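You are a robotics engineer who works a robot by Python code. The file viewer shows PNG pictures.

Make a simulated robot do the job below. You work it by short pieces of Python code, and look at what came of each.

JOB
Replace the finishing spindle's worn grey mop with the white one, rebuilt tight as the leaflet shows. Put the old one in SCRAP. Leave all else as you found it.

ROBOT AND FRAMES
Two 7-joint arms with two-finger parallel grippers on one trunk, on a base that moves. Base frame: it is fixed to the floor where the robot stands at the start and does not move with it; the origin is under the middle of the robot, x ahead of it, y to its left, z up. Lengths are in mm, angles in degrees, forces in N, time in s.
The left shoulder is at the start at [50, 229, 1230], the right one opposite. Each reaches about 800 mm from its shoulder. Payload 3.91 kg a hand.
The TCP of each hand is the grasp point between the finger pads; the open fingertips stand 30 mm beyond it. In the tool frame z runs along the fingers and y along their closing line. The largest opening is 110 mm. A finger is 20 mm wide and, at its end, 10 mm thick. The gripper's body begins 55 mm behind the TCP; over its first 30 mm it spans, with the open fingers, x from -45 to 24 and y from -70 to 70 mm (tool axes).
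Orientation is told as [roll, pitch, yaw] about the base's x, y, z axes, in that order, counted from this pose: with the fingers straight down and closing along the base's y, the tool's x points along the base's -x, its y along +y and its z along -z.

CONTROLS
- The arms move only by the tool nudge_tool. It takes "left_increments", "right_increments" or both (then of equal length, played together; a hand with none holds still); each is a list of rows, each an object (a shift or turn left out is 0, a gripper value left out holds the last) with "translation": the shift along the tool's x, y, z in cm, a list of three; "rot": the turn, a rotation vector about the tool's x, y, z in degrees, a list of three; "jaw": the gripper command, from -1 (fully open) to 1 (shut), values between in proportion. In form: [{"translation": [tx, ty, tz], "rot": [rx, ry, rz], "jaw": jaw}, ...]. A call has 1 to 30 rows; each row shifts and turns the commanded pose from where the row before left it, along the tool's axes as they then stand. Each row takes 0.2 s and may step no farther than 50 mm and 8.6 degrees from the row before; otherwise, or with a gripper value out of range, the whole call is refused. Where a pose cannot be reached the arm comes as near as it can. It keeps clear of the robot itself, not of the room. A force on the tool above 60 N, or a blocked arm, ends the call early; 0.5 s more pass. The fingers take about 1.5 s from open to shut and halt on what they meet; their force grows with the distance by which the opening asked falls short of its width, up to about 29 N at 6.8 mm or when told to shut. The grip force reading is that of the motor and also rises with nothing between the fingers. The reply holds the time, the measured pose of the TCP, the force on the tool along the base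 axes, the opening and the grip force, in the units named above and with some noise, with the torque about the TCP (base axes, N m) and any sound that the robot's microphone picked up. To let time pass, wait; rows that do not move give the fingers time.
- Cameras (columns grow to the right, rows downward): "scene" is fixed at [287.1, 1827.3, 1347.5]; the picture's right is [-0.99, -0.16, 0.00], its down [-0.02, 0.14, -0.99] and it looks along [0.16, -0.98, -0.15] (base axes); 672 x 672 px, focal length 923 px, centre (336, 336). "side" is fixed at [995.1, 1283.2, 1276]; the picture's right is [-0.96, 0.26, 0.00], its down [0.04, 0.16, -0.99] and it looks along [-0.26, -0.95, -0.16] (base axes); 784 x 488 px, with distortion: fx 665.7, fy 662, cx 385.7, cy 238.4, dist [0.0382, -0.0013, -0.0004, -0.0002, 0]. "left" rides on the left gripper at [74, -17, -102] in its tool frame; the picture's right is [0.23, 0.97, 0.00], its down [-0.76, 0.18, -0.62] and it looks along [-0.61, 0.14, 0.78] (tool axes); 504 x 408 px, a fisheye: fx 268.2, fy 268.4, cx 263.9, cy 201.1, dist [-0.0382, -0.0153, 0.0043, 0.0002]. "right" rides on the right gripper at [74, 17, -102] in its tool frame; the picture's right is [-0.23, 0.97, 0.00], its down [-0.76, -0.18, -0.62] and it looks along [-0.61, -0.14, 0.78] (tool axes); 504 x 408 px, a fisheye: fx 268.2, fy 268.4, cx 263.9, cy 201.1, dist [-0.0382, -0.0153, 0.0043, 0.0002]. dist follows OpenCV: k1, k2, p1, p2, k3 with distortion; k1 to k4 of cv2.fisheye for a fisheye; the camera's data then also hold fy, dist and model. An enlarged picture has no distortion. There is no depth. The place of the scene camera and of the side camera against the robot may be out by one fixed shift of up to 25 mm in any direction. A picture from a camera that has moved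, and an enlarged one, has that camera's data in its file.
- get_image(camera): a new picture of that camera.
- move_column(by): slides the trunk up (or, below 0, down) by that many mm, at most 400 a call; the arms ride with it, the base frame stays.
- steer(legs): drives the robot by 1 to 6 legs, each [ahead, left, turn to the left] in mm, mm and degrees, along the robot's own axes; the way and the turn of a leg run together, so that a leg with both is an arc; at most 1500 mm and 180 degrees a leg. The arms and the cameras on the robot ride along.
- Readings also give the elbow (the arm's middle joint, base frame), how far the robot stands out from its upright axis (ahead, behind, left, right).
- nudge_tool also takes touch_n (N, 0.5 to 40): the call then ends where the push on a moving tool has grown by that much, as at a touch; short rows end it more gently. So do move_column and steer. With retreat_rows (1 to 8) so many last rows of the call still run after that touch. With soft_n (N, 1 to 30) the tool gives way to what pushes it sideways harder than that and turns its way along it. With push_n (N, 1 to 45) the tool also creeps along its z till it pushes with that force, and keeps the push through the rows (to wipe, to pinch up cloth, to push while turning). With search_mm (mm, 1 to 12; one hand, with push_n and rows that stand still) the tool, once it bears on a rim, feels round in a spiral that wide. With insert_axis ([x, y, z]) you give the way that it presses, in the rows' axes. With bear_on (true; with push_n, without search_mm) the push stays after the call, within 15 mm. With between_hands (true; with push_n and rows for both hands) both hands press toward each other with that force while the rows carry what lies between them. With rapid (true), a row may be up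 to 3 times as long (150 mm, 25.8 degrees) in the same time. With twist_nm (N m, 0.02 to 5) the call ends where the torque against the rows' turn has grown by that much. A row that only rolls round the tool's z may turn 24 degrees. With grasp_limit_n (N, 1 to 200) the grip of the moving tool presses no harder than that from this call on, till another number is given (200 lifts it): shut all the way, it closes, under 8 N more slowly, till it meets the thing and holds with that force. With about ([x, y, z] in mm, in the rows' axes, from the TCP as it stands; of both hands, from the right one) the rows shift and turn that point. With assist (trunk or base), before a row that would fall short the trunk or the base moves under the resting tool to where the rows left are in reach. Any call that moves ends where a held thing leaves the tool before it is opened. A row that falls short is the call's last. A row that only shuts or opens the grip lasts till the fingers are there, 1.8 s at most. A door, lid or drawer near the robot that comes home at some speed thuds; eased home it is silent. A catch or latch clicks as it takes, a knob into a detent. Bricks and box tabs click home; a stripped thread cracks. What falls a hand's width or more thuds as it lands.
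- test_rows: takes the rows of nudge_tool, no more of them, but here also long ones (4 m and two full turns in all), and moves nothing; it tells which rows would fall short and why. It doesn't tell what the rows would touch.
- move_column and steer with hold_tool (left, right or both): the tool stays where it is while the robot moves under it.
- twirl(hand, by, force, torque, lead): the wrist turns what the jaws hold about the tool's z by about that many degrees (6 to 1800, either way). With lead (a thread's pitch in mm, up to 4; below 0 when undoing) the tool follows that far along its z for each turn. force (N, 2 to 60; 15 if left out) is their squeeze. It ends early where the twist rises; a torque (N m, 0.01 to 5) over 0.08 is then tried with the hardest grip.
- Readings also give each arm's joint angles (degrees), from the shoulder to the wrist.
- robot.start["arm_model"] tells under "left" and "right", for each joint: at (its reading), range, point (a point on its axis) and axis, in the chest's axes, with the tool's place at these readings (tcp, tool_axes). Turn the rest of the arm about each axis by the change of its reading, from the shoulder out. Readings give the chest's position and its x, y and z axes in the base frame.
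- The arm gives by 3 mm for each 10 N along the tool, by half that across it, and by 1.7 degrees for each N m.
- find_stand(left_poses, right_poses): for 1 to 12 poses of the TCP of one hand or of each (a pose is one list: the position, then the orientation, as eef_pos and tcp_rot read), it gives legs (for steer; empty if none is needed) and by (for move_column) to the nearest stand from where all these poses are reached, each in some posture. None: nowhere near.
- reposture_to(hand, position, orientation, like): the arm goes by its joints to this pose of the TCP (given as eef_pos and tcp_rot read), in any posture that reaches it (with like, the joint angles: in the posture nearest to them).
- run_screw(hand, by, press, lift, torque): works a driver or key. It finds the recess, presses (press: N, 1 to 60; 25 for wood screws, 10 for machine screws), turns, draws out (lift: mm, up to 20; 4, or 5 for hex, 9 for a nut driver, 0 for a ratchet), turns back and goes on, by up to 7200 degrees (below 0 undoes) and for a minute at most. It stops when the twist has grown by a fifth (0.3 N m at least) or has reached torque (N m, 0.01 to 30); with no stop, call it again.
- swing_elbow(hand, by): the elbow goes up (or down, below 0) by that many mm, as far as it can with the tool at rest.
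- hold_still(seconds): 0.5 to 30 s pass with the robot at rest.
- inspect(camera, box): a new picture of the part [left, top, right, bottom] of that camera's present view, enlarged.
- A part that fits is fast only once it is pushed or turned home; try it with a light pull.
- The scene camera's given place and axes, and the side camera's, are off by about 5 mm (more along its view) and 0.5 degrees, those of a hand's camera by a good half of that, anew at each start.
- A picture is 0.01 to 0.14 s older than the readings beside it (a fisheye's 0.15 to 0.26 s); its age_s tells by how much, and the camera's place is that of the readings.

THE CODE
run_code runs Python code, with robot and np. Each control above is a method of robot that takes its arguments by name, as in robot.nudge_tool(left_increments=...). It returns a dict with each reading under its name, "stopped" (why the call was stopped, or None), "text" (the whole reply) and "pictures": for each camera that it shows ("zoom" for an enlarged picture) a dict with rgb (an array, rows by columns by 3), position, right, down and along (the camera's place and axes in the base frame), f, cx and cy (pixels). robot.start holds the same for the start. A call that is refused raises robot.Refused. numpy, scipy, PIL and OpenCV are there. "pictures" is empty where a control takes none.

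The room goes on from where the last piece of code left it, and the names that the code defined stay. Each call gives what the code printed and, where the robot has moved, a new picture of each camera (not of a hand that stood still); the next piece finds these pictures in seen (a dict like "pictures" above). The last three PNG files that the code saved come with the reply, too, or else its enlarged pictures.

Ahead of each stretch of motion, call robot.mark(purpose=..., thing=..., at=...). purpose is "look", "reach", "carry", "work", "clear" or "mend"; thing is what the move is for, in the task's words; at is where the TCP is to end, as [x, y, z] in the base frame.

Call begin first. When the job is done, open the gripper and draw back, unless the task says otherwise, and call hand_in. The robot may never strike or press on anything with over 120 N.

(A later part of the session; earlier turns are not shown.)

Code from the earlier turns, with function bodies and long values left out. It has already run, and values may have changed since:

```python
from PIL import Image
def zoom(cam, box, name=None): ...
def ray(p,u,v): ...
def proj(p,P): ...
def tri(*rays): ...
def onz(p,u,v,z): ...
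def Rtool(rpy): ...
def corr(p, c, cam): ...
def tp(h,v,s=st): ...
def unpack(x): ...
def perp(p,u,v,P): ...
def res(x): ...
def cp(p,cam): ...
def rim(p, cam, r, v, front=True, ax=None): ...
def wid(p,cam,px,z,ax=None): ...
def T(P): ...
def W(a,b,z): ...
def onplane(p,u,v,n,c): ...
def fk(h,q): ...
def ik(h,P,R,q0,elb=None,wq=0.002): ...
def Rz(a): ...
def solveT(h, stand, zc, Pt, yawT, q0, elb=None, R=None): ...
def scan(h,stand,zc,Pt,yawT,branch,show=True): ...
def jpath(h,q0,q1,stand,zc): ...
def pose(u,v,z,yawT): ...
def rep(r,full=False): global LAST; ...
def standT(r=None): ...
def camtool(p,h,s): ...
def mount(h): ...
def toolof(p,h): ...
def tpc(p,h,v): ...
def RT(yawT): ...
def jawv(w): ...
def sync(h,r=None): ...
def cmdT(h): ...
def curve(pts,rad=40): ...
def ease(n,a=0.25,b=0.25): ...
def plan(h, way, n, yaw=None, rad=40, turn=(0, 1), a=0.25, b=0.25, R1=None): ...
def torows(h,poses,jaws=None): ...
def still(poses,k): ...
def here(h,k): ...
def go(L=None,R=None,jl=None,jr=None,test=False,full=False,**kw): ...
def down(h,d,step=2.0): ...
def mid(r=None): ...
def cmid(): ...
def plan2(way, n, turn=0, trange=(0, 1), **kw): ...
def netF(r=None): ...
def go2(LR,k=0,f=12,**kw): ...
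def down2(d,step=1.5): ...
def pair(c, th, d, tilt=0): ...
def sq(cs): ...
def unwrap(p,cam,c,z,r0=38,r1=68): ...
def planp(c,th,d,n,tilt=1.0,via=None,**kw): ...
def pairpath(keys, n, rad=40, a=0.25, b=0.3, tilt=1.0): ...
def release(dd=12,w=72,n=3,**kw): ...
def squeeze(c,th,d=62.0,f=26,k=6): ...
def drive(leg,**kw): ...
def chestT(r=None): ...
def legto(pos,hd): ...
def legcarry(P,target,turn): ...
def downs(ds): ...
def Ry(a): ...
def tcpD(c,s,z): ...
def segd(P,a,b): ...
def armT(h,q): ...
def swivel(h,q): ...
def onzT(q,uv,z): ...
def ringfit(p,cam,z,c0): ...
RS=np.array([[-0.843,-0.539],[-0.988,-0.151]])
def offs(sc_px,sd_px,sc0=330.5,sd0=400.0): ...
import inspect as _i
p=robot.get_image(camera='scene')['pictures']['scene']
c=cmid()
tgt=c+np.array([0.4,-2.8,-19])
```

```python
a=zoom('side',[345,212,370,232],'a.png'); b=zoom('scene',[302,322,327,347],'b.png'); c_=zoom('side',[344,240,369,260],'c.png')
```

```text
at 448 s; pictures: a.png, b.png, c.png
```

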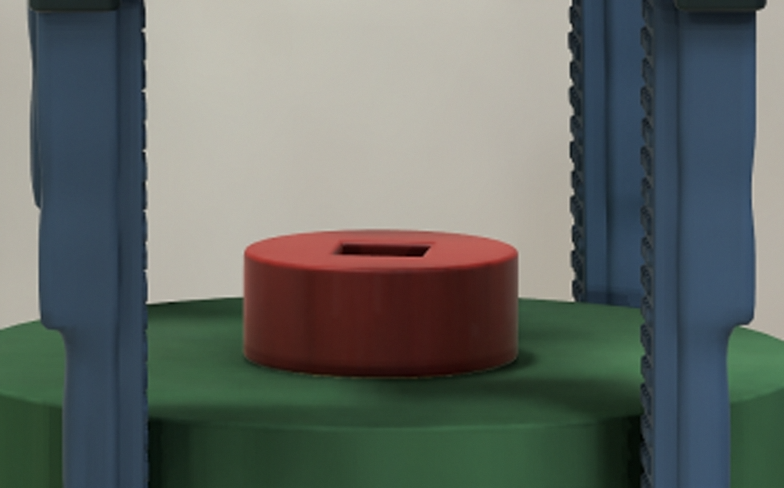

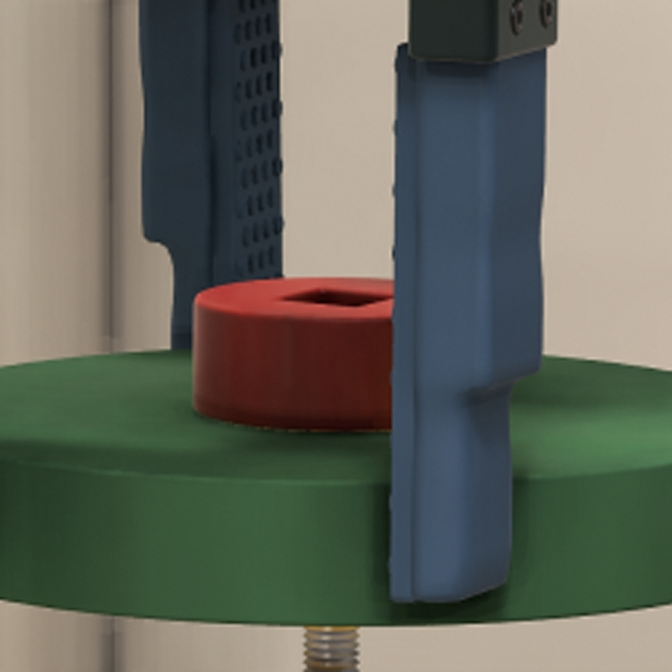

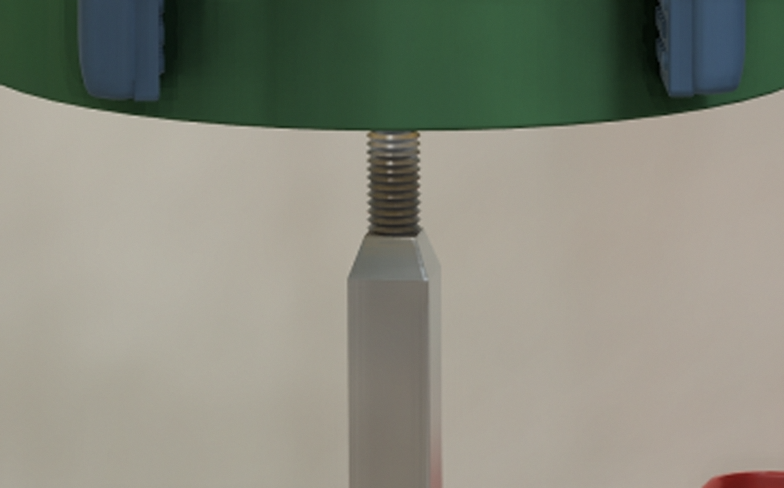

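```python
c=cmid()
r=go2(plan2([c+np.array([0.4,0.2,-8]),c+np.array([0.4,0.2,-66])],15,rad=3,a=0.15,b=0.2),k=1,f=26)
zoom('scene',[270,330,360,420],'a.png'); zoom('side',[310,230,400,320],'b.png')
```

```text
t 453.5 stopped: None
  l T [-11.94  58.28 993.7 ] rot [0.2 1.1] yawT -79.1 F [-5.  26.  -0.4] M [ 0.46  0.   -0.5 ] w 69.4 g 7.7 q [  93   42 -102  101   89  -81  -17] elb [-170.  307. 1238.]
  r T [ 11.71 -60.55 994.  ] rot [0.4 0.7] yawT 102.3 F [  4.6 -24.6  -0.6] M [-0.53 -0.02  0.55] w 66.6 g 7.8 q [  73   -3  -72   66   66 -100  -40] elb [-141. -310. 1148.]
    left joints allow a turn about the tool's z of : [150.0, -150.0]
    right joints allow a turn about the tool's z of : [150.0, -130.0]
    stops so far : 2, the hardest at 62 N
  mid (array([ -0.11,  -1.13, 993.85]), np.float64(60.58), np.float64(11.25), np.float64(-0.3)) F (array([-5. , 26. , -0.4]), array([  4.6, -24.6,  -0.6]), array([-0.4,  1.5, -1. ]))
at 455 s; pictures: scene, right, left, side, a.png, b.png
```

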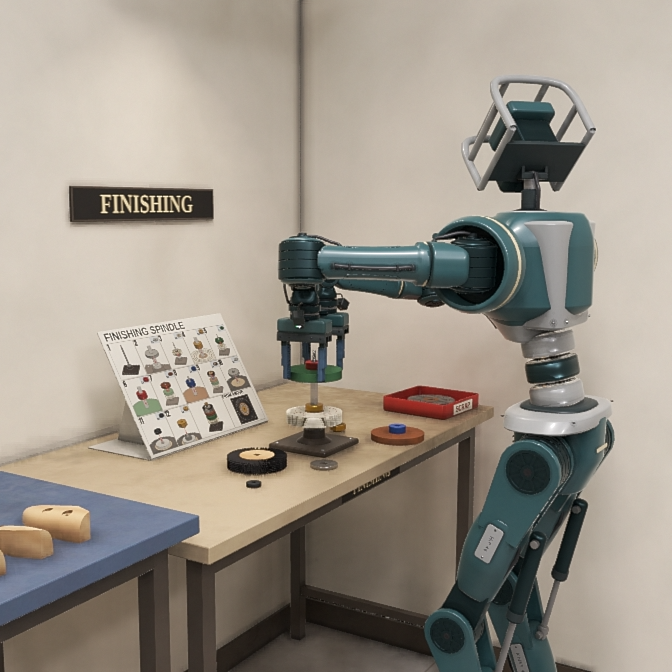

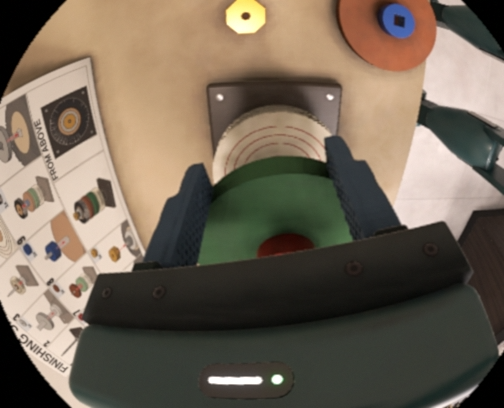

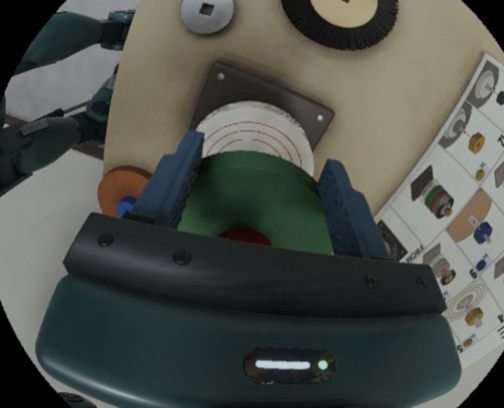

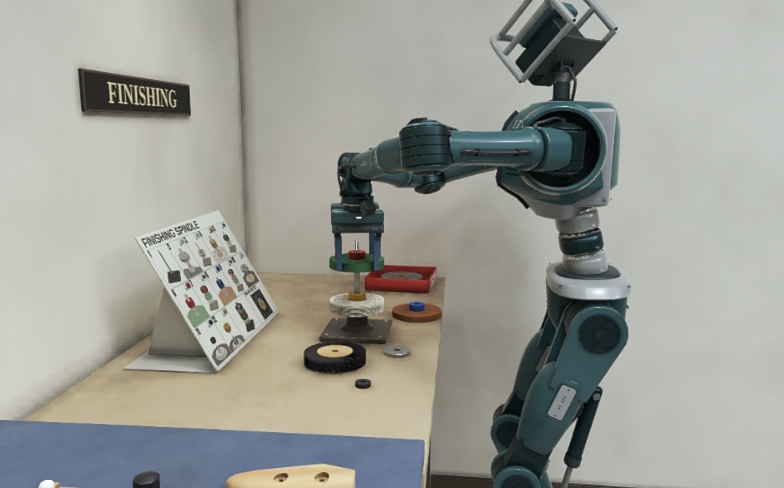

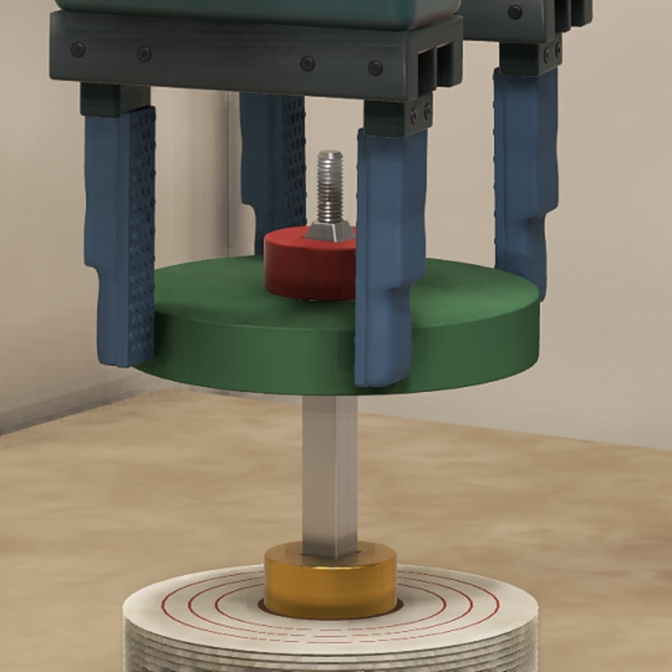

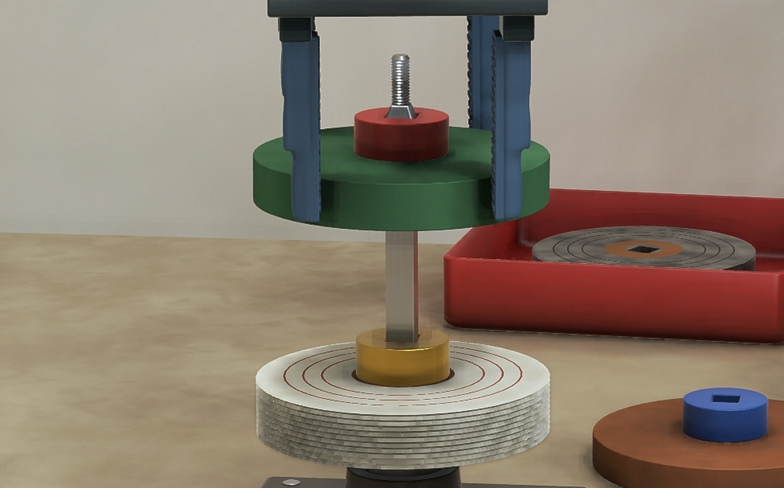

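```python
c=cmid()
r=go2(plan2([c+np.array([0,0.3,-54])],9,a=0.2,b=0.3),k=0,f=26)
if not r['stopped']:
    r=go2(down2(9,1.5),f=26,touch_n=4.5)
zoom('scene',[270,350,360,440],'a.png'); zoom('side',[310,250,400,340],'b.png')
```

```text
t 459.2 stopped: None
  l T [-11.23  59.22 939.4 ] rot [0.2 1.3] yawT -79.0 F [-5.2 26.4 -1.3] M [ 0.49  0.05 -0.44] w 69.4 g 7.8 q [  87   40 -104   99   84  -76  -17] elb [-165.  302. 1210.]
  r T [ 13.73 -59.95 939.5 ] rot [0.4 0.8] yawT 102.3 F [  3.9 -24.7  -0.8] M [-0.48 -0.02  0.59] w 66.6 g 8.4 q [ 68  -3 -75  63  63 -94 -42] elb [-152. -307. 1120.]
    left joints allow a turn about the tool's z of : [150.0, -150.0]
    right joints allow a turn about the tool's z of : [140.0, -130.0]
    stops so far : 2, the hardest at 62 N
  mid (array([  1.25,  -0.36, 939.45]), np.float64(60.87), np.float64(11.83), np.float64(-0.1)) F (array([-5.2, 26.4, -1.3]), array([  3.9, -24.7,  -0.8]), array([-1.3,  1.7, -2.1]))
t 461.4 stopped: stopped in row 6 (left hand): the force on the tool changed by as much as was asked; the commanded pose now lies on the row's line, as far along as the tool got
  l T [-12.    60.31 932.9 ] rot [0.4 1.8] yawT -79.2 F [-1.7  3.6  1. ] M [ 0.04 -0.06 -0.02] w 66.9 g 6.5 q [  86   40 -104   98   84  -76  -17] elb [-163.  299. 1209.]
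  r T [ 12.03 -61.61 933.7 ] rot [0.6 1.2] yawT 102.4 F [-0.3 -4.4  0.6] M [-0.1   0.1   0.08] w 63.5 g 6.2 q [ 68  -3 -75  62  63 -94 -43] elb [-153. -307. 1117.]
    left joints allow a turn about the tool's z of : [150.0, -190.0]
    right joints allow a turn about the tool's z of : [230.0, -130.0]
    stops so far : 2, the hardest at 62 N
  mid (array([  0.01,  -0.65, 933.3 ]), np.float64(62.13), np.float64(11.15), np.float64(-0.8)) F (array([-1.7,  3.6,  1. ]), array([-0.3, -4.4,  0.6]), array([-1.9, -0.8,  1.6]))
at 463 s; pictures: scene, right, left, side, a.png, b.png
```

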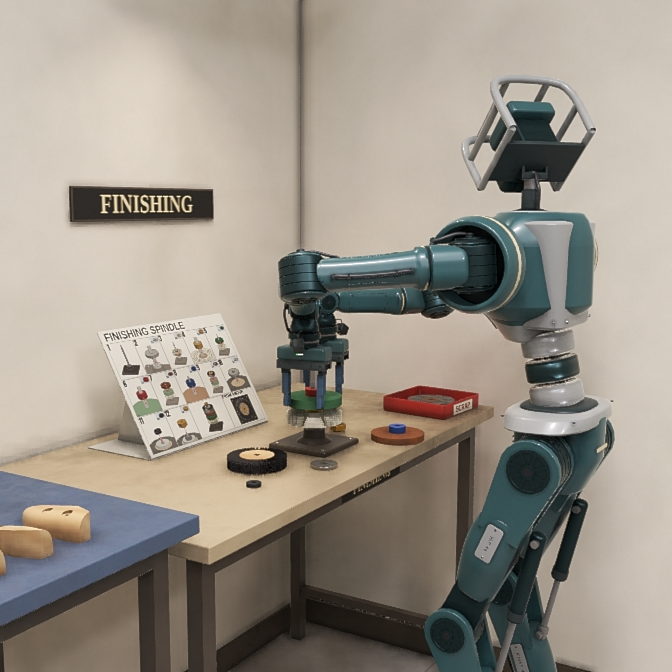

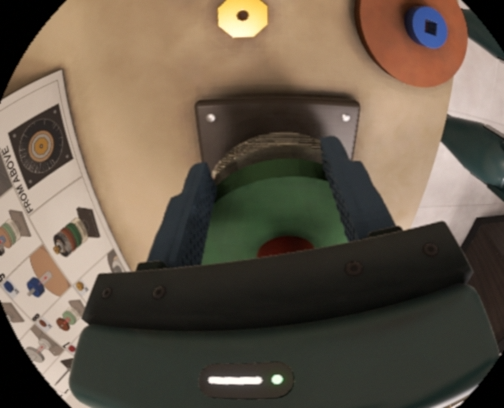

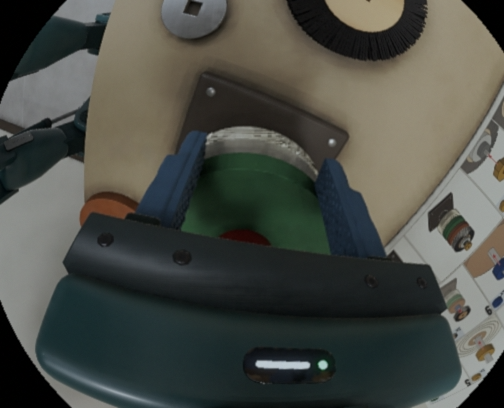

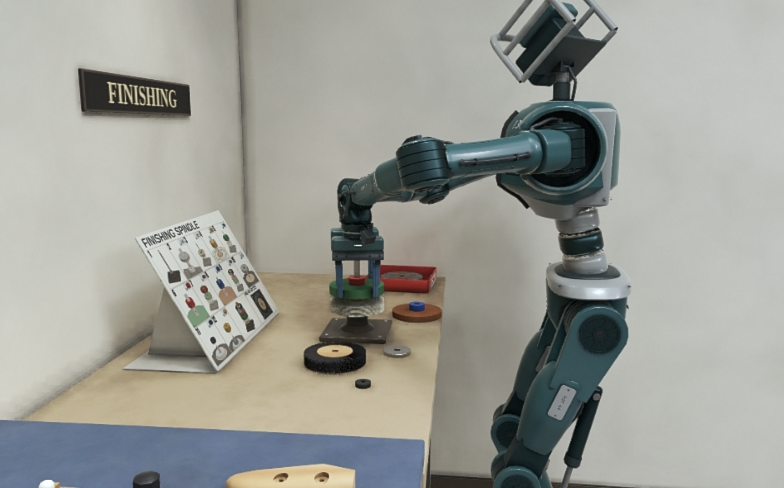

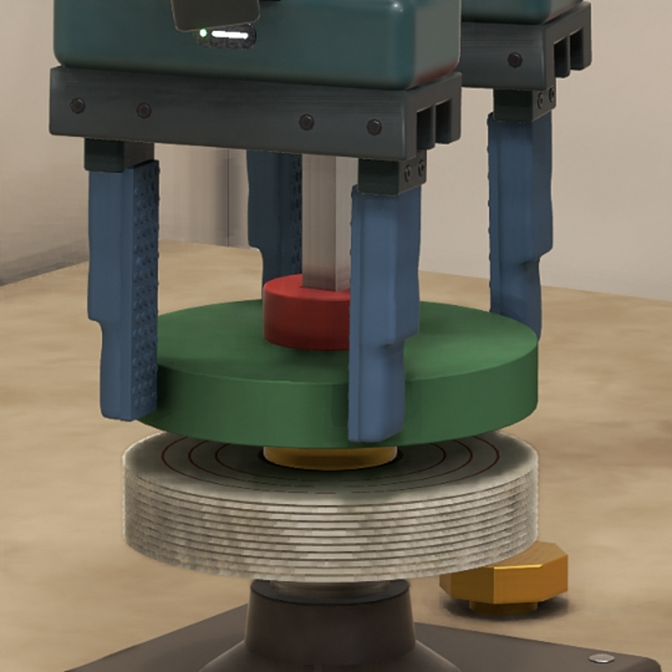

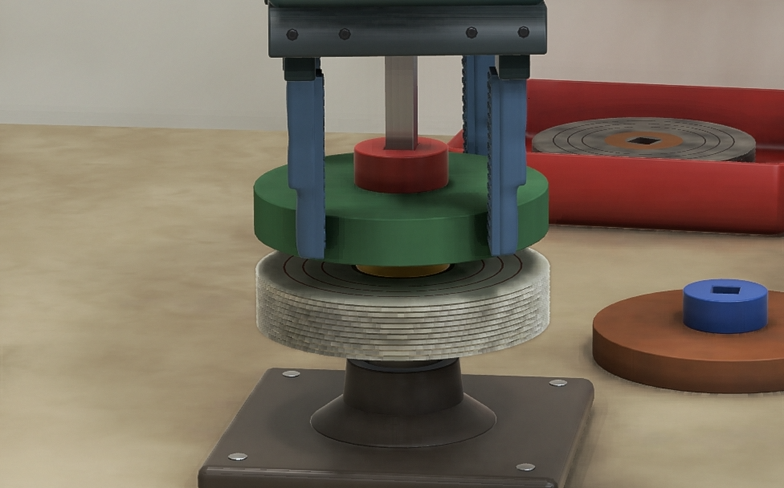

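```python
zb=zoom('right',[385,0,475,73],'a.png')
zs=zoom('side',[385,290,450,330],'b.png'); zc=zoom('scene',[365,405,430,470],'c.png')
```

```text
at 467 s; pictures: a.png, b.png, c.png
```

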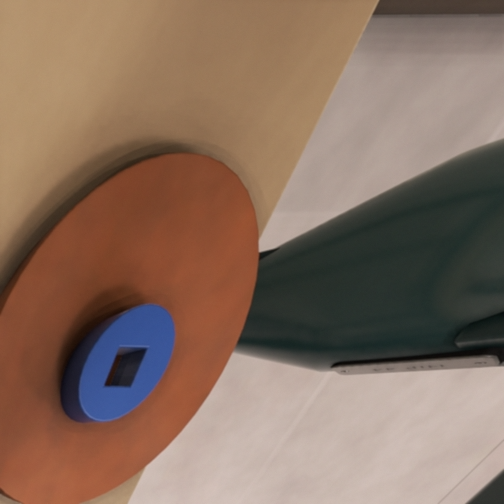

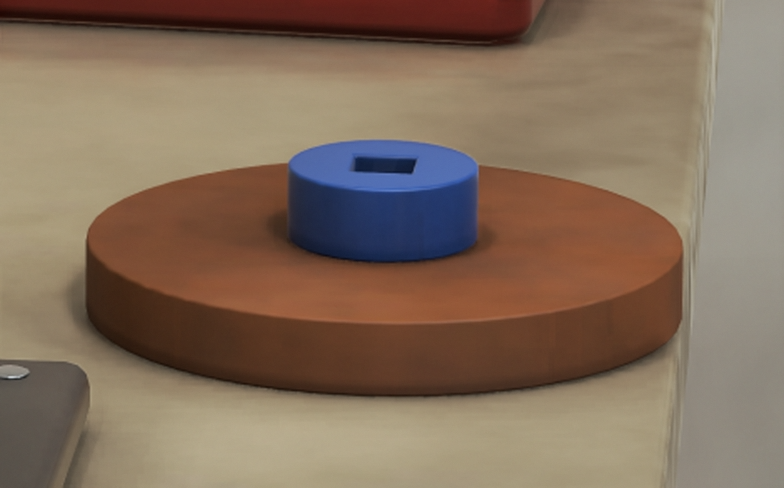

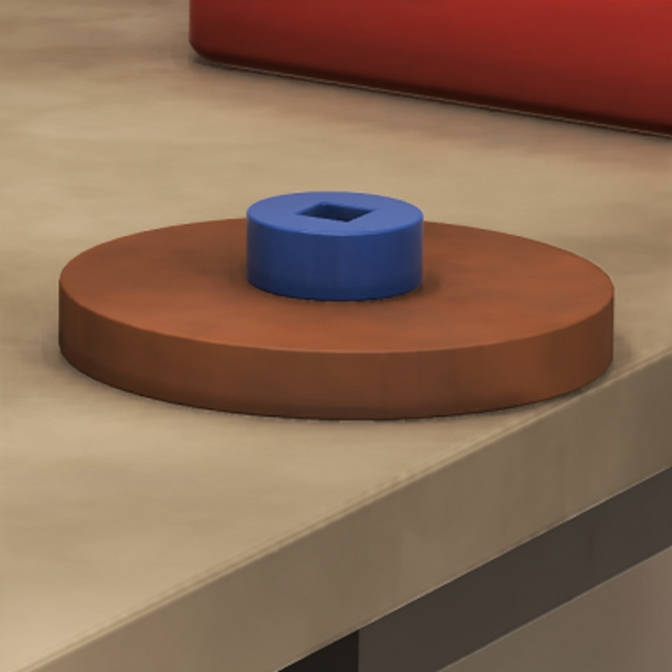

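```python
for z in (829,830,831,832): print(z,sq(onzT(cp(zb,'right'),[(119,346),(148,347),(131,388),(104,386)],z)))
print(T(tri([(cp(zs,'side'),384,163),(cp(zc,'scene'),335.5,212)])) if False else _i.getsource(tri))
print(sq(onzT(cp(zs,'side'),[(354,156),(418,157),(413,174),(350,172)],830.5)))
print(sq(onzT(cp(zc,'scene'),[(320,202),(376,208),(350,222),(293,215)],830.5)))
sync('left'); sync('right')
keys=[((0,-0.6,945),11,71),((-8,-2,975),11,71),((-115,-24,978),8,70),((-124.3,-160.5,945),0,68),((-124.3,-160.5,880),0,66)]
LR=pairpath(keys,22,rad=35)
go(L=LR[0],R=LR[1],test=True)
for a_,b_ in zip(*LR): print(T(a_[0]).round(),T(b_[0]).round())
```

```text
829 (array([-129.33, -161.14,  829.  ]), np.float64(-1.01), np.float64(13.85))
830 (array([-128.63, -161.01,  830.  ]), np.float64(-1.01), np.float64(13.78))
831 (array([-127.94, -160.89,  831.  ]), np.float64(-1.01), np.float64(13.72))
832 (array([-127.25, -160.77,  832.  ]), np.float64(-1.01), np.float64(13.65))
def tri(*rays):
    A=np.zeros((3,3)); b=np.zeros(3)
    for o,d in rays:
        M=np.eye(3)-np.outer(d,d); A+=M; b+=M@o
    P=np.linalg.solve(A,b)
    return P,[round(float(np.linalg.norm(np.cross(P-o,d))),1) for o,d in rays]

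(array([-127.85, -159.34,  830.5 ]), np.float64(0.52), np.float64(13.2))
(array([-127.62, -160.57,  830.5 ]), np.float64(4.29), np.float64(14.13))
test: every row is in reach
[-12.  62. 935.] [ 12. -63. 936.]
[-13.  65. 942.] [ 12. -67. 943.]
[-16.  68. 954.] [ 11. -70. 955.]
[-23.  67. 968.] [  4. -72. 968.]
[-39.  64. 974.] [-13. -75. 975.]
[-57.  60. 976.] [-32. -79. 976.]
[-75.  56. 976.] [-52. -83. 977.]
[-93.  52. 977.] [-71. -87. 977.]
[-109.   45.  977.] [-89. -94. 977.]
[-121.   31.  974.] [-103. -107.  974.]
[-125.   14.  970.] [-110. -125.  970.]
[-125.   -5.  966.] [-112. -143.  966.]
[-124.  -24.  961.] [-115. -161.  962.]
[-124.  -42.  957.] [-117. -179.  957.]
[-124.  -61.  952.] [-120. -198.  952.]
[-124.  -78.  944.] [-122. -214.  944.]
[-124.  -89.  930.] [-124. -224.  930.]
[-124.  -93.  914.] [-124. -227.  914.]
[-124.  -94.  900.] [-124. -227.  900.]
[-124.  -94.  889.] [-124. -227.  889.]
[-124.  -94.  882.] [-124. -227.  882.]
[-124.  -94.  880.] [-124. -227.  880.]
at 469 s; pictures: scene, side
```

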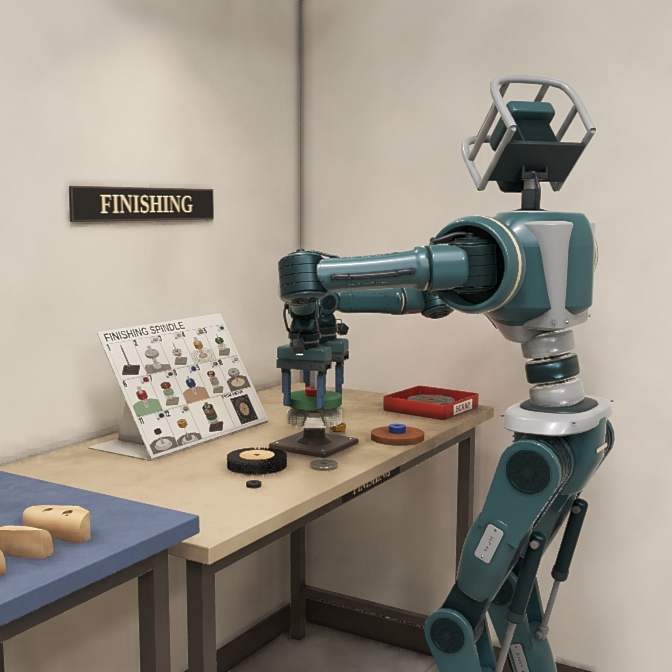

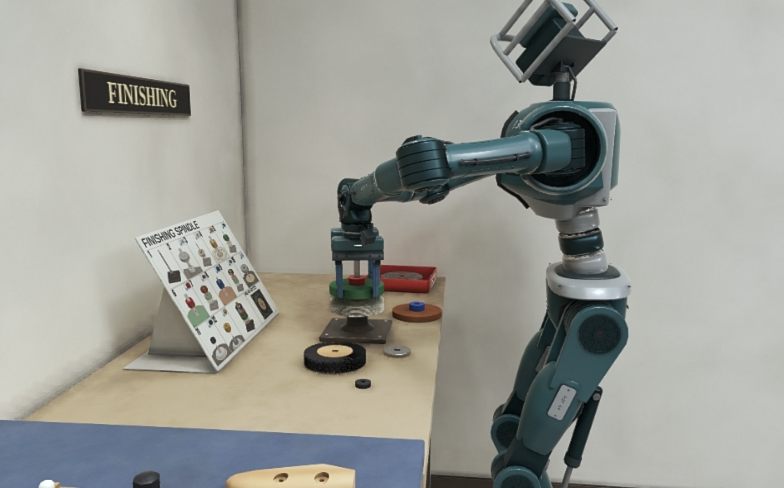

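```python
robot.mark(purpose='clear',thing='green wheel',at=list(map(float,W(0,0,975))))
r=release(dd=9,w=70)
if not r['stopped']:
    cb=np.array([-127.5,-160.4,835.0])
    robot.mark(purpose='reach',thing='brown wheel with blue spacer',at=list(map(float,W(*cb))))
    keys=[((-6,-1.5,977),11,71),((-118,-24,978),8,70),((cb[0],cb[1],945),0,68),((cb[0],cb[1],872),0,66.5)]
    LR=pairpath(keys,20,rad=35)
    r=go(L=LR[0],R=LR[1]); print(mid())
```

```text
t 470.7 stopped: None
  l T [-14.33  67.89 933.4 ] rot [0.2 1.1] yawT -78.8 F [ 0.5 -0.2  0. ] M [-0.01 -0.   -0.04] w 70.1 g 0.1 q [  86   42 -104   99   83  -75  -18] elb [-170.  308. 1206.]
  r T [ 14.29 -68.24 933.  ] rot [0.4 0.5] yawT 102.3 F [-0.  -0.2 -0.3] M [-0.03  0.05 -0.03] w 70.3 g 0.0 q [ 67  -2 -75  64  63 -94 -43] elb [-152. -316. 1117.]
    left joints allow a turn about the tool's z of : [150.0, -190.0]
    right joints allow a turn about the tool's z of : [230.0, -130.0]
    stops so far : 2, the hardest at 62 N
(array([ -0.02,  -0.18, 933.2 ]), np.float64(69.56), np.float64(11.87), np.float64(0.4))
t 475.0 stopped: None
  l T [-127.09  -93.49  870.8 ] rot [-0.1 -0.7] yawT -90.3 F [ 0.  -1.4  0.3] M [ 0.01 -0.03  0.01] w 70.1 g 0.1 q [  77   19 -108  106   72  -72    3] elb [-127.  194. 1157.]
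  r T [-128.2  -226.59  874.1 ] rot [ 0.1 -0.5] yawT 89.9 F [-0.3  0.4  0.9] M [0.02 0.01 0.  ] w 70.3 g 0.1 q [ 55  36 -82 113  60 -88 -17] elb [-235. -512. 1083.]
    left joints allow a turn about the tool's z of : [180.0, -210.0]
    right joints allow a turn about the tool's z of : [210.0, -160.0]
    stops so far : 2, the hardest at 62 N
(array([-127.65, -160.04,  872.45]), np.float64(66.57), np.float64(-0.48), np.float64(-3.3))
at 475 s; pictures: scene, right, left, side
```

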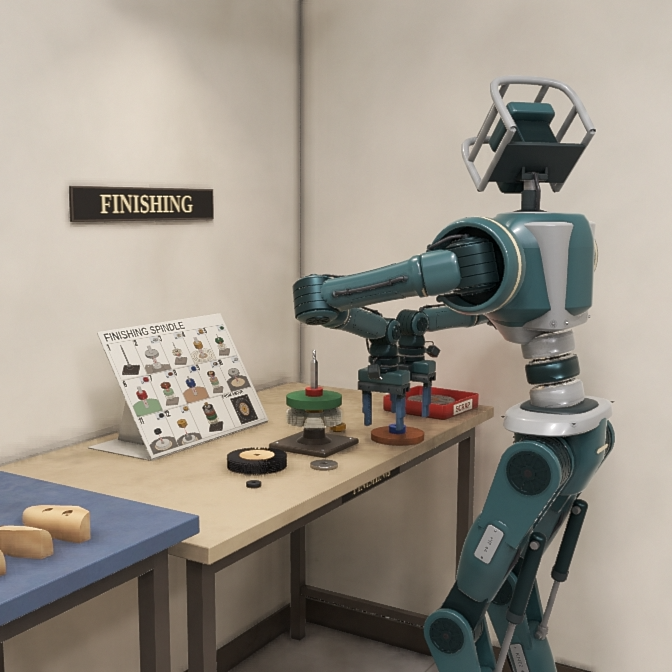

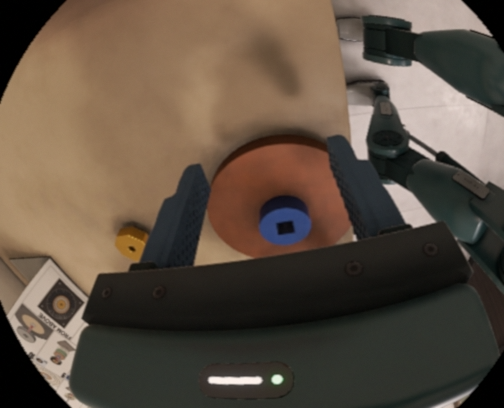

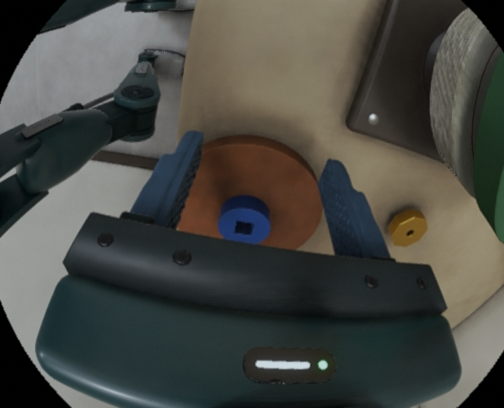

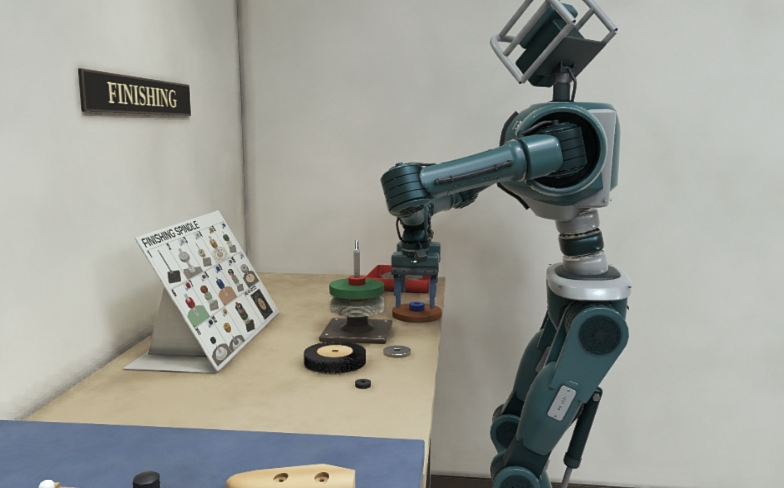

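```python
print(cmdT('left'),cmdT('right'))
zl=zoom('left',[205,185,285,250],'a.png'); zr=zoom('right',[246,185,326,250],'b.png')
```

```text
(array([-127.5,  -93.9,  872. ]), np.float64(-90.0)) (array([-127.5, -226.9,  872. ]), np.float64(90.0))
at 475 s; pictures: a.png, b.png
```

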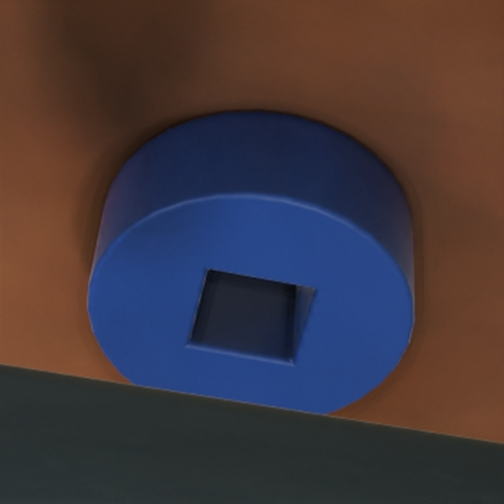

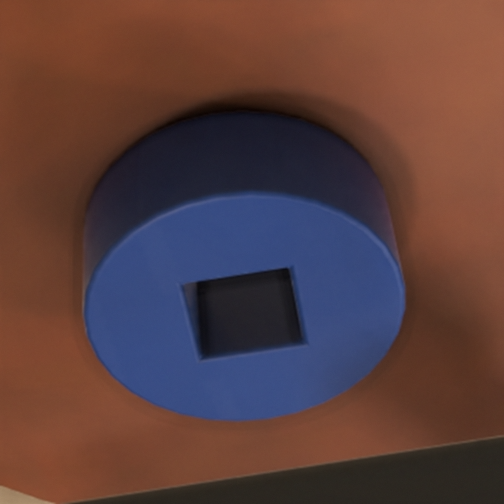

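```python
cl=[(206,268),(318,288),(295,365),(187,345)]; cr=[(180,284),(292,266),(307,344),(201,361)]
for z in (829,830,831,832): print(z,sq(onzT(cp(zl,'left'),cl,z)),sq(onzT(cp(zr,'right'),cr,z)))
```

```text
829 (array([-127.08, -161.48,  829.  ]), np.float64(-0.79), np.float64(13.82)) (array([-127.56, -158.38,  829.  ]), np.float64(-0.56), np.float64(13.79))
830 (array([-127.2 , -160.47,  830.  ]), np.float64(-0.79), np.float64(13.73)) (array([-127.67, -159.38,  830.  ]), np.float64(-0.56), np.float64(13.7))
831 (array([-127.32, -159.46,  831.  ]), np.float64(-0.79), np.float64(13.63)) (array([-127.77, -160.37,  831.  ]), np.float64(-0.56), np.float64(13.6))
832 (array([-127.44, -158.45,  832.  ]), np.float64(-0.79), np.float64(13.53)) (array([-127.88, -161.37,  832.  ]), np.float64(-0.56), np.float64(13.51))
at 475 s; pictures: none, as the robot has not moved
```

```python
sync('left'); sync('right')
cb=np.array([-127.5,-159.9,834.0])
Ll,Rr=planp(cb,0,65.5,6)
r=go(L=Ll,R=Rr); print(mid())
if not r['stopped']:
    r=squeeze(cb,0,d=62.3)
zoom('scene',[365,395,435,465],'a.png'); zoom('side',[380,280,455,327],'b.png')
```

```text
t 476.7 stopped: None
  l T [-127.96  -95.35  836.5 ] rot [ 0.1 -1.2] yawT -89.7 F [ 0.3  0.8 -0.3] M [ 0.03  0.01 -0.02] w 70.1 g 0.1 q [  74   17 -111  101   68  -68    4] elb [-130.  185. 1138.]
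  r T [-127.04 -225.47  834.3 ] rot [ 0.2 -1. ] yawT 89.9 F [ 0.4 -0.6 -0.6] M [-0.01  0.01  0.02] w 70.3 g 0.1 q [ 52  35 -84 108  56 -83 -19] elb [-239. -504. 1067.]
    left joints allow a turn about the tool's z of : [180.0, -220.0]
    right joints allow a turn about the tool's z of : [240.0, -160.0]
    stops so far : 2, the hardest at 62 N
(array([-127.5 , -160.41,  835.4 ]), np.float64(65.07), np.float64(0.4), np.float64(2.2))
t 477.5 stopped: None
  l T [-128.36  -96.49  835.1 ] rot [ 0.2 -1.2] yawT -89.7 F [ 0.7 -0.4 -1.2] M [-0.01 -0.03  0.03] w 70.1 g 0.0 q [  74   17 -110  101   68  -68    4] elb [-130.  184. 1136.]
  r T [-126.76 -222.44  834.3 ] rot [ 0.2 -1. ] yawT 89.9 F [-0.7  0.3  0.4] M [-0.    0.01  0.  ] w 70.3 g 0.3 q [ 52  35 -84 108  56 -83 -19] elb [-238. -504. 1066.]
    left joints allow a turn about the tool's z of : [180.0, -220.0]
    right joints allow a turn about the tool's z of : [240.0, -160.0]
    stops so far : 2, the hardest at 62 N
t 478.9 stopped: None
  l T [-127.42  -99.34  834.  ] rot [0.  0.9] yawT -90.3 F [-0.2 27.   7. ] M [ 0.52  0.2  -0.51] w 70.7 g 0.2 q [  74   15 -110   99   69  -70    3] elb [-128.  175. 1136.]
  r T [-125.8  -220.54  833.6 ] rot [0.6 0.8] yawT 90.7 F [ -0.7 -24.3   4.6] M [-0.48  0.19  0.67] w 70.6 g 1.7 q [ 52  33 -85 107  56 -85 -19] elb [-233. -493. 1064.]
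    left_mean force : [7.37, 18.28, 5.52]
    right_mean force : [-8.48, -17.42, 3.51]
    left joints allow a turn about the tool's z of : [170.0, -150.0]
    right joints allow a turn about the tool's z of : [150.0, -170.0]
    stops so far : 2, the hardest at 62 N
  mid (array([-126.61, -159.94,  833.8 ]), np.float64(60.6), np.float64(0.76), np.float64(0.4)) F (array([-0. , 19.7,  5.5]), array([ -1.3, -19.3,   3.5]), array([-1.4,  0.4,  9. ]))
at 479 s; pictures: scene, right, left, side, a.png, b.png
```

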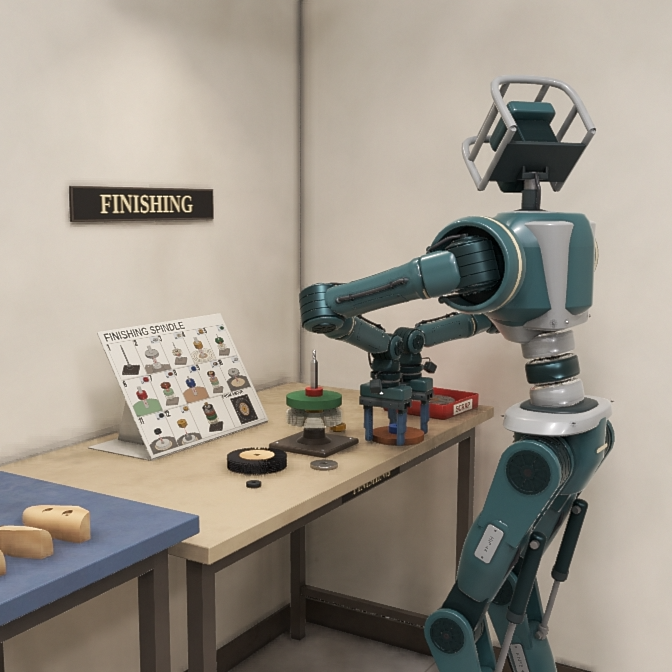

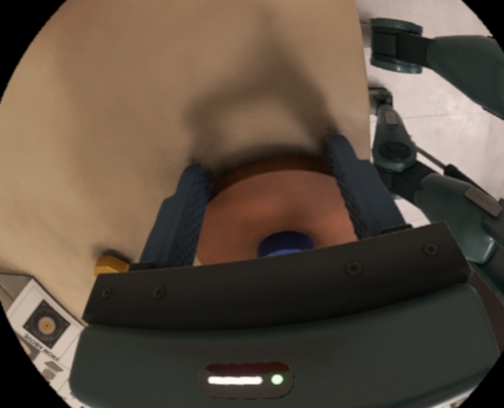

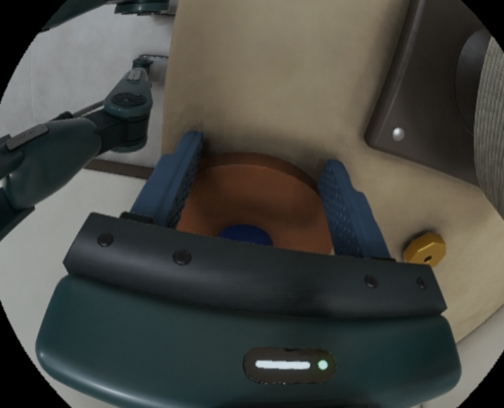

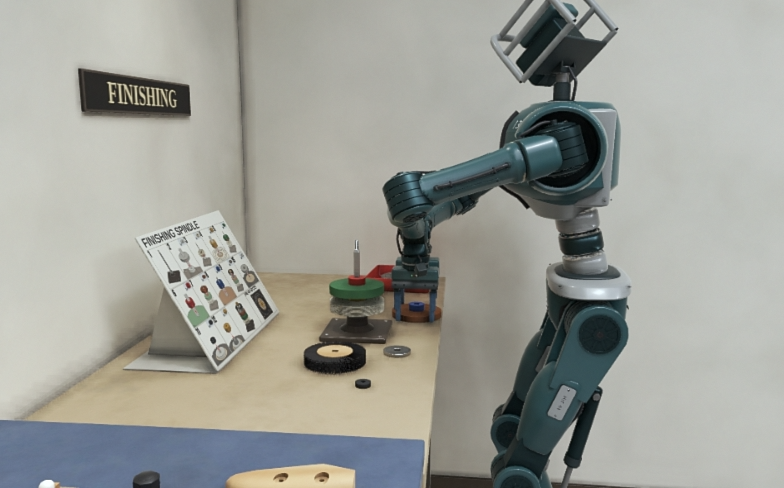

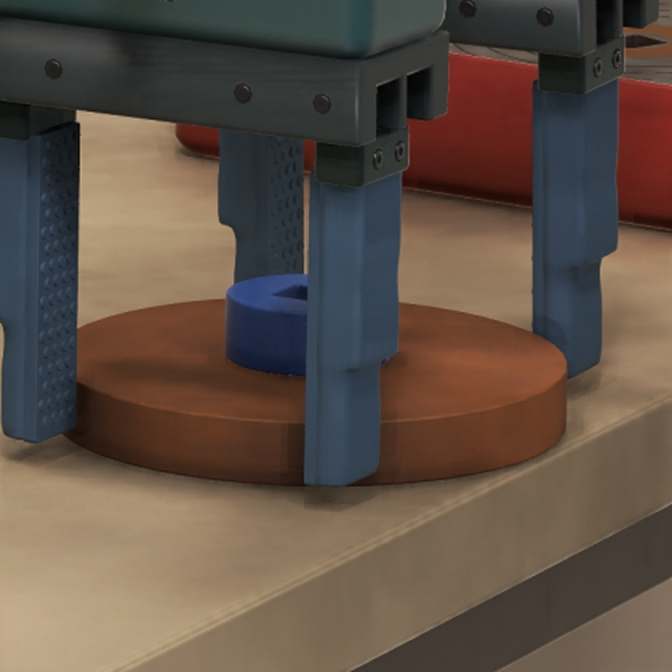

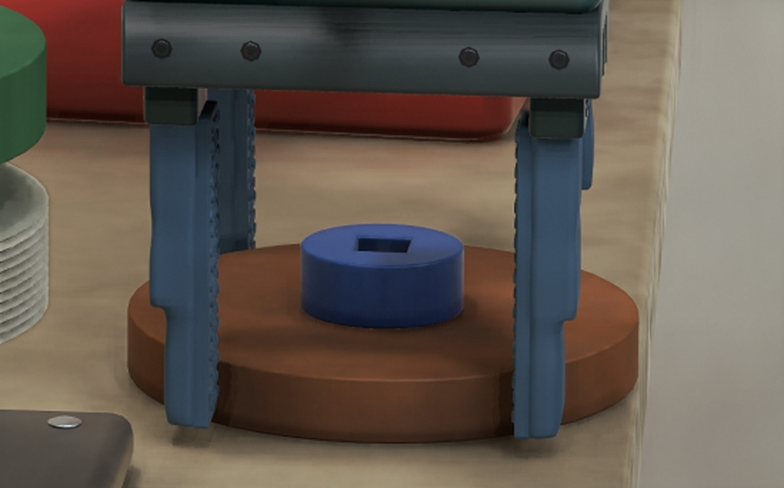

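```python
robot.mark(purpose='carry',thing='brown wheel with blue spacer',at=list(map(float,W(-0.6,0,966))))
c=cmid()
Ll,Rr=plan2([c+np.array([0,0,45])],8,a=0.6,b=0.2)
Ll=here('left',2)+Ll; Rr=here('right',2)+Rr
r=go2((Ll,Rr),f=26,jl={0:0},jr={0:0},grasp_limit_n=10)
m=mid(); F=netF()
ok=(not r['stopped']) and 59<m[1]<64 and abs(F[0][1])>18 and min(r['left_gripper_width'],r['right_gripper_width'])>58
print(ok)
if ok:
    c=cmid(); m=mid()[0]; off=c-m
    LR=plan2([np.array([c[0],c[1],975]),np.array([-0.6+off[0],c[1],1080+off[2]])],18,rad=60)
    r=go2(LR,k=1,f=26)
zoom('scene',[300,290,390,380],'a.png')
```

```text
t 486.2 stopped: None
  l T [-125.82  -99.02  876.8 ] rot [0.  1.1] yawT -90.5 F [ 0.8 24.7 -0.7] M [ 0.49 -0.17 -0.51] w 69.8 g 8.1 q [  78   17 -107  104   73  -74    4] elb [-124.  184. 1162.]
  r T [-126.03 -219.98  876.9 ] rot [0.4 1. ] yawT 90.5 F [  0.1 -24.6  -1.3] M [-0.56  0.12  0.52] w 70.5 g 8.2 q [ 56  34 -82 112  59 -90 -17] elb [-225. -501. 1081.]
    left joints allow a turn about the tool's z of : [170.0, -150.0]
    right joints allow a turn about the tool's z of : [210.0, -160.0]
    stops so far : 2, the hardest at 62 N
  mid (array([-125.92, -159.5 ,  876.85]), np.float64(60.48), np.float64(-0.1), np.float64(-0.1)) F (array([ 0.8, 24.7, -0.7]), array([  0.1, -24.6,  -1.3]), array([ 0.8,  0.1, -2. ]))
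True
t 490.6 stopped: None
  l T [  -0.16  -99.91 1080.5 ] rot [0.1 0.8] yawT -90.6 F [ 0.4 25.3 -0.6] M [ 0.57 -0.03 -0.51] w 69.5 g 8.2 q [ 95  15 -89  84  94 -94 -19] elb [-116.  175. 1256.]
  r T [   0.38 -221.11 1080.5 ] rot [0.2 0.8] yawT 90.3 F [ -0.1 -26.9  -1.1] M [-0.63 -0.03  0.53] w 70.5 g 8.2 q [  79   24  -67   91   79 -109  -30] elb [-158. -458. 1182.]
    left joints allow a turn about the tool's z of : [150.0, -150.0]
    right joints allow a turn about the tool's z of : [200.0, -140.0]
    stops so far : 2, the hardest at 62 N
  mid (array([   0.11, -160.51, 1080.5 ]), np.float64(60.6), np.float64(0.25), np.float64(0.0)) F (array([ 0.4, 25.3, -0.6]), array([ -0.1, -26.9,  -1.1]), array([ 0.3, -1.6, -1.7]))
at 491 s; pictures: scene, right, left, side, a.png
```

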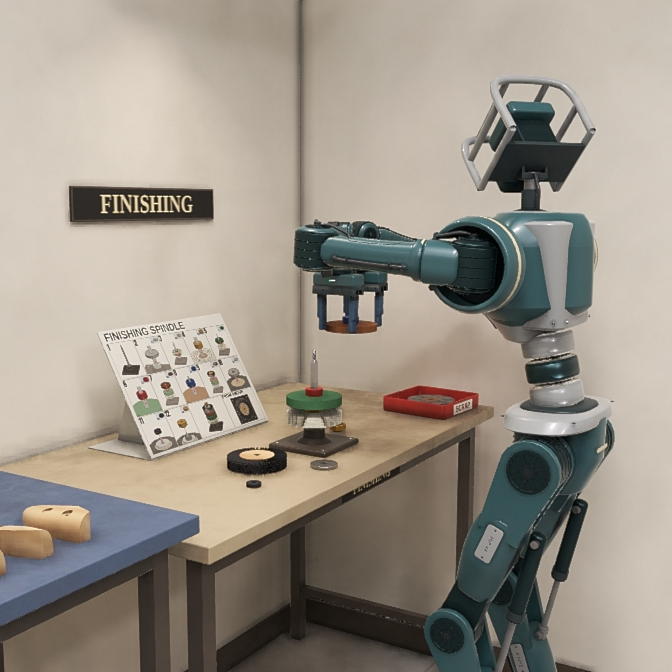

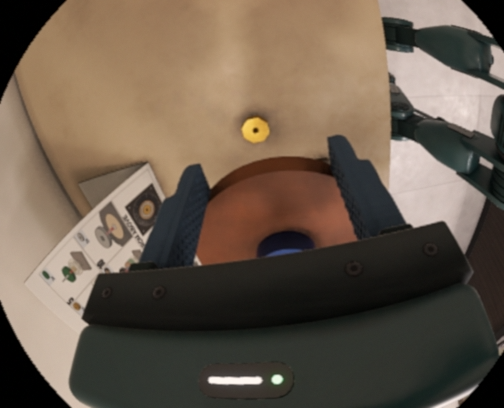

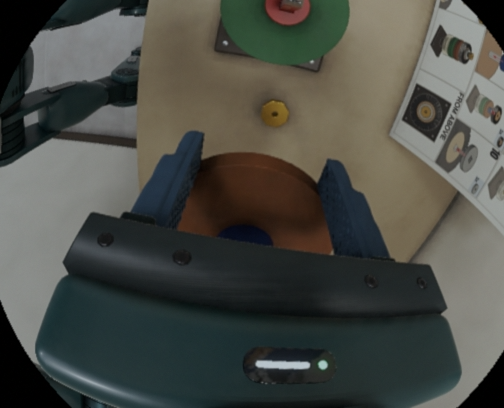

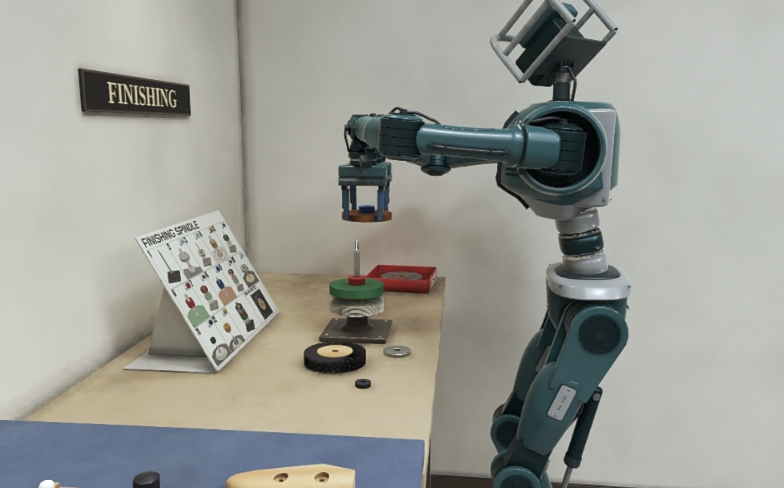

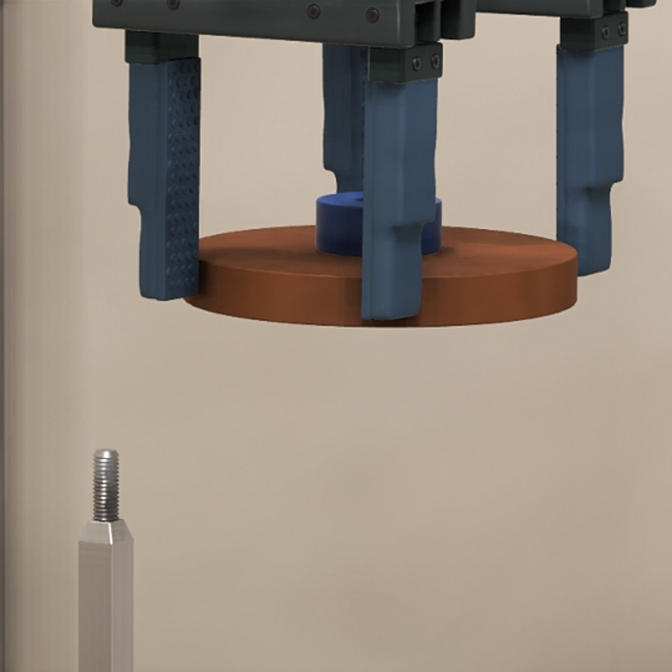

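```python
leg=legcarry(mid()[0],(-0.4,0),0); print(leg)
r=drive(leg)
zoom('scene',[270,300,360,390],'a.png'); zoom('side',[310,200,400,290],'b.png')
```

```text
[-7.4, 160.3, 0.0]
t 495.2 stopped: None
  l T [  -0.65   63.73 1081.5 ] rot [0.1 0.8] yawT -90.6 F [ 0.8 26.3 -1.2] M [ 0.55 -0.   -0.53] w 69.5 g 8.4 q [ 95  15 -89  84  94 -94 -19] elb [-115.  337. 1254.]
  r T [  -0.28  -58.94 1080.6 ] rot [0.2 0.9] yawT 90.3 F [ -0.1 -26.6  -1. ] M [-0.57  0.    0.59] w 70.5 g 8.6 q [  79   24  -67   91   79 -109  -30] elb [-163. -296. 1182.]
    stops so far : 2, the hardest at 62 N
  stand (np.float64(-482.1), np.float64(62.7), -2.7) chest [-481.47   61.58 1229.1 ] mid (array([  -0.47,    2.39, 1081.05]), np.float64(61.34), np.float64(0.18), np.float64(0.9)) cmid [  -3.73    2.87 1081.55] F (array([ 0.8, 26.3, -1.2]), array([ -0.1, -26.6,  -1. ]), array([ 0.7, -0.3, -2.2]))
at 497 s; pictures: scene, right, left, side, a.png, b.png
```

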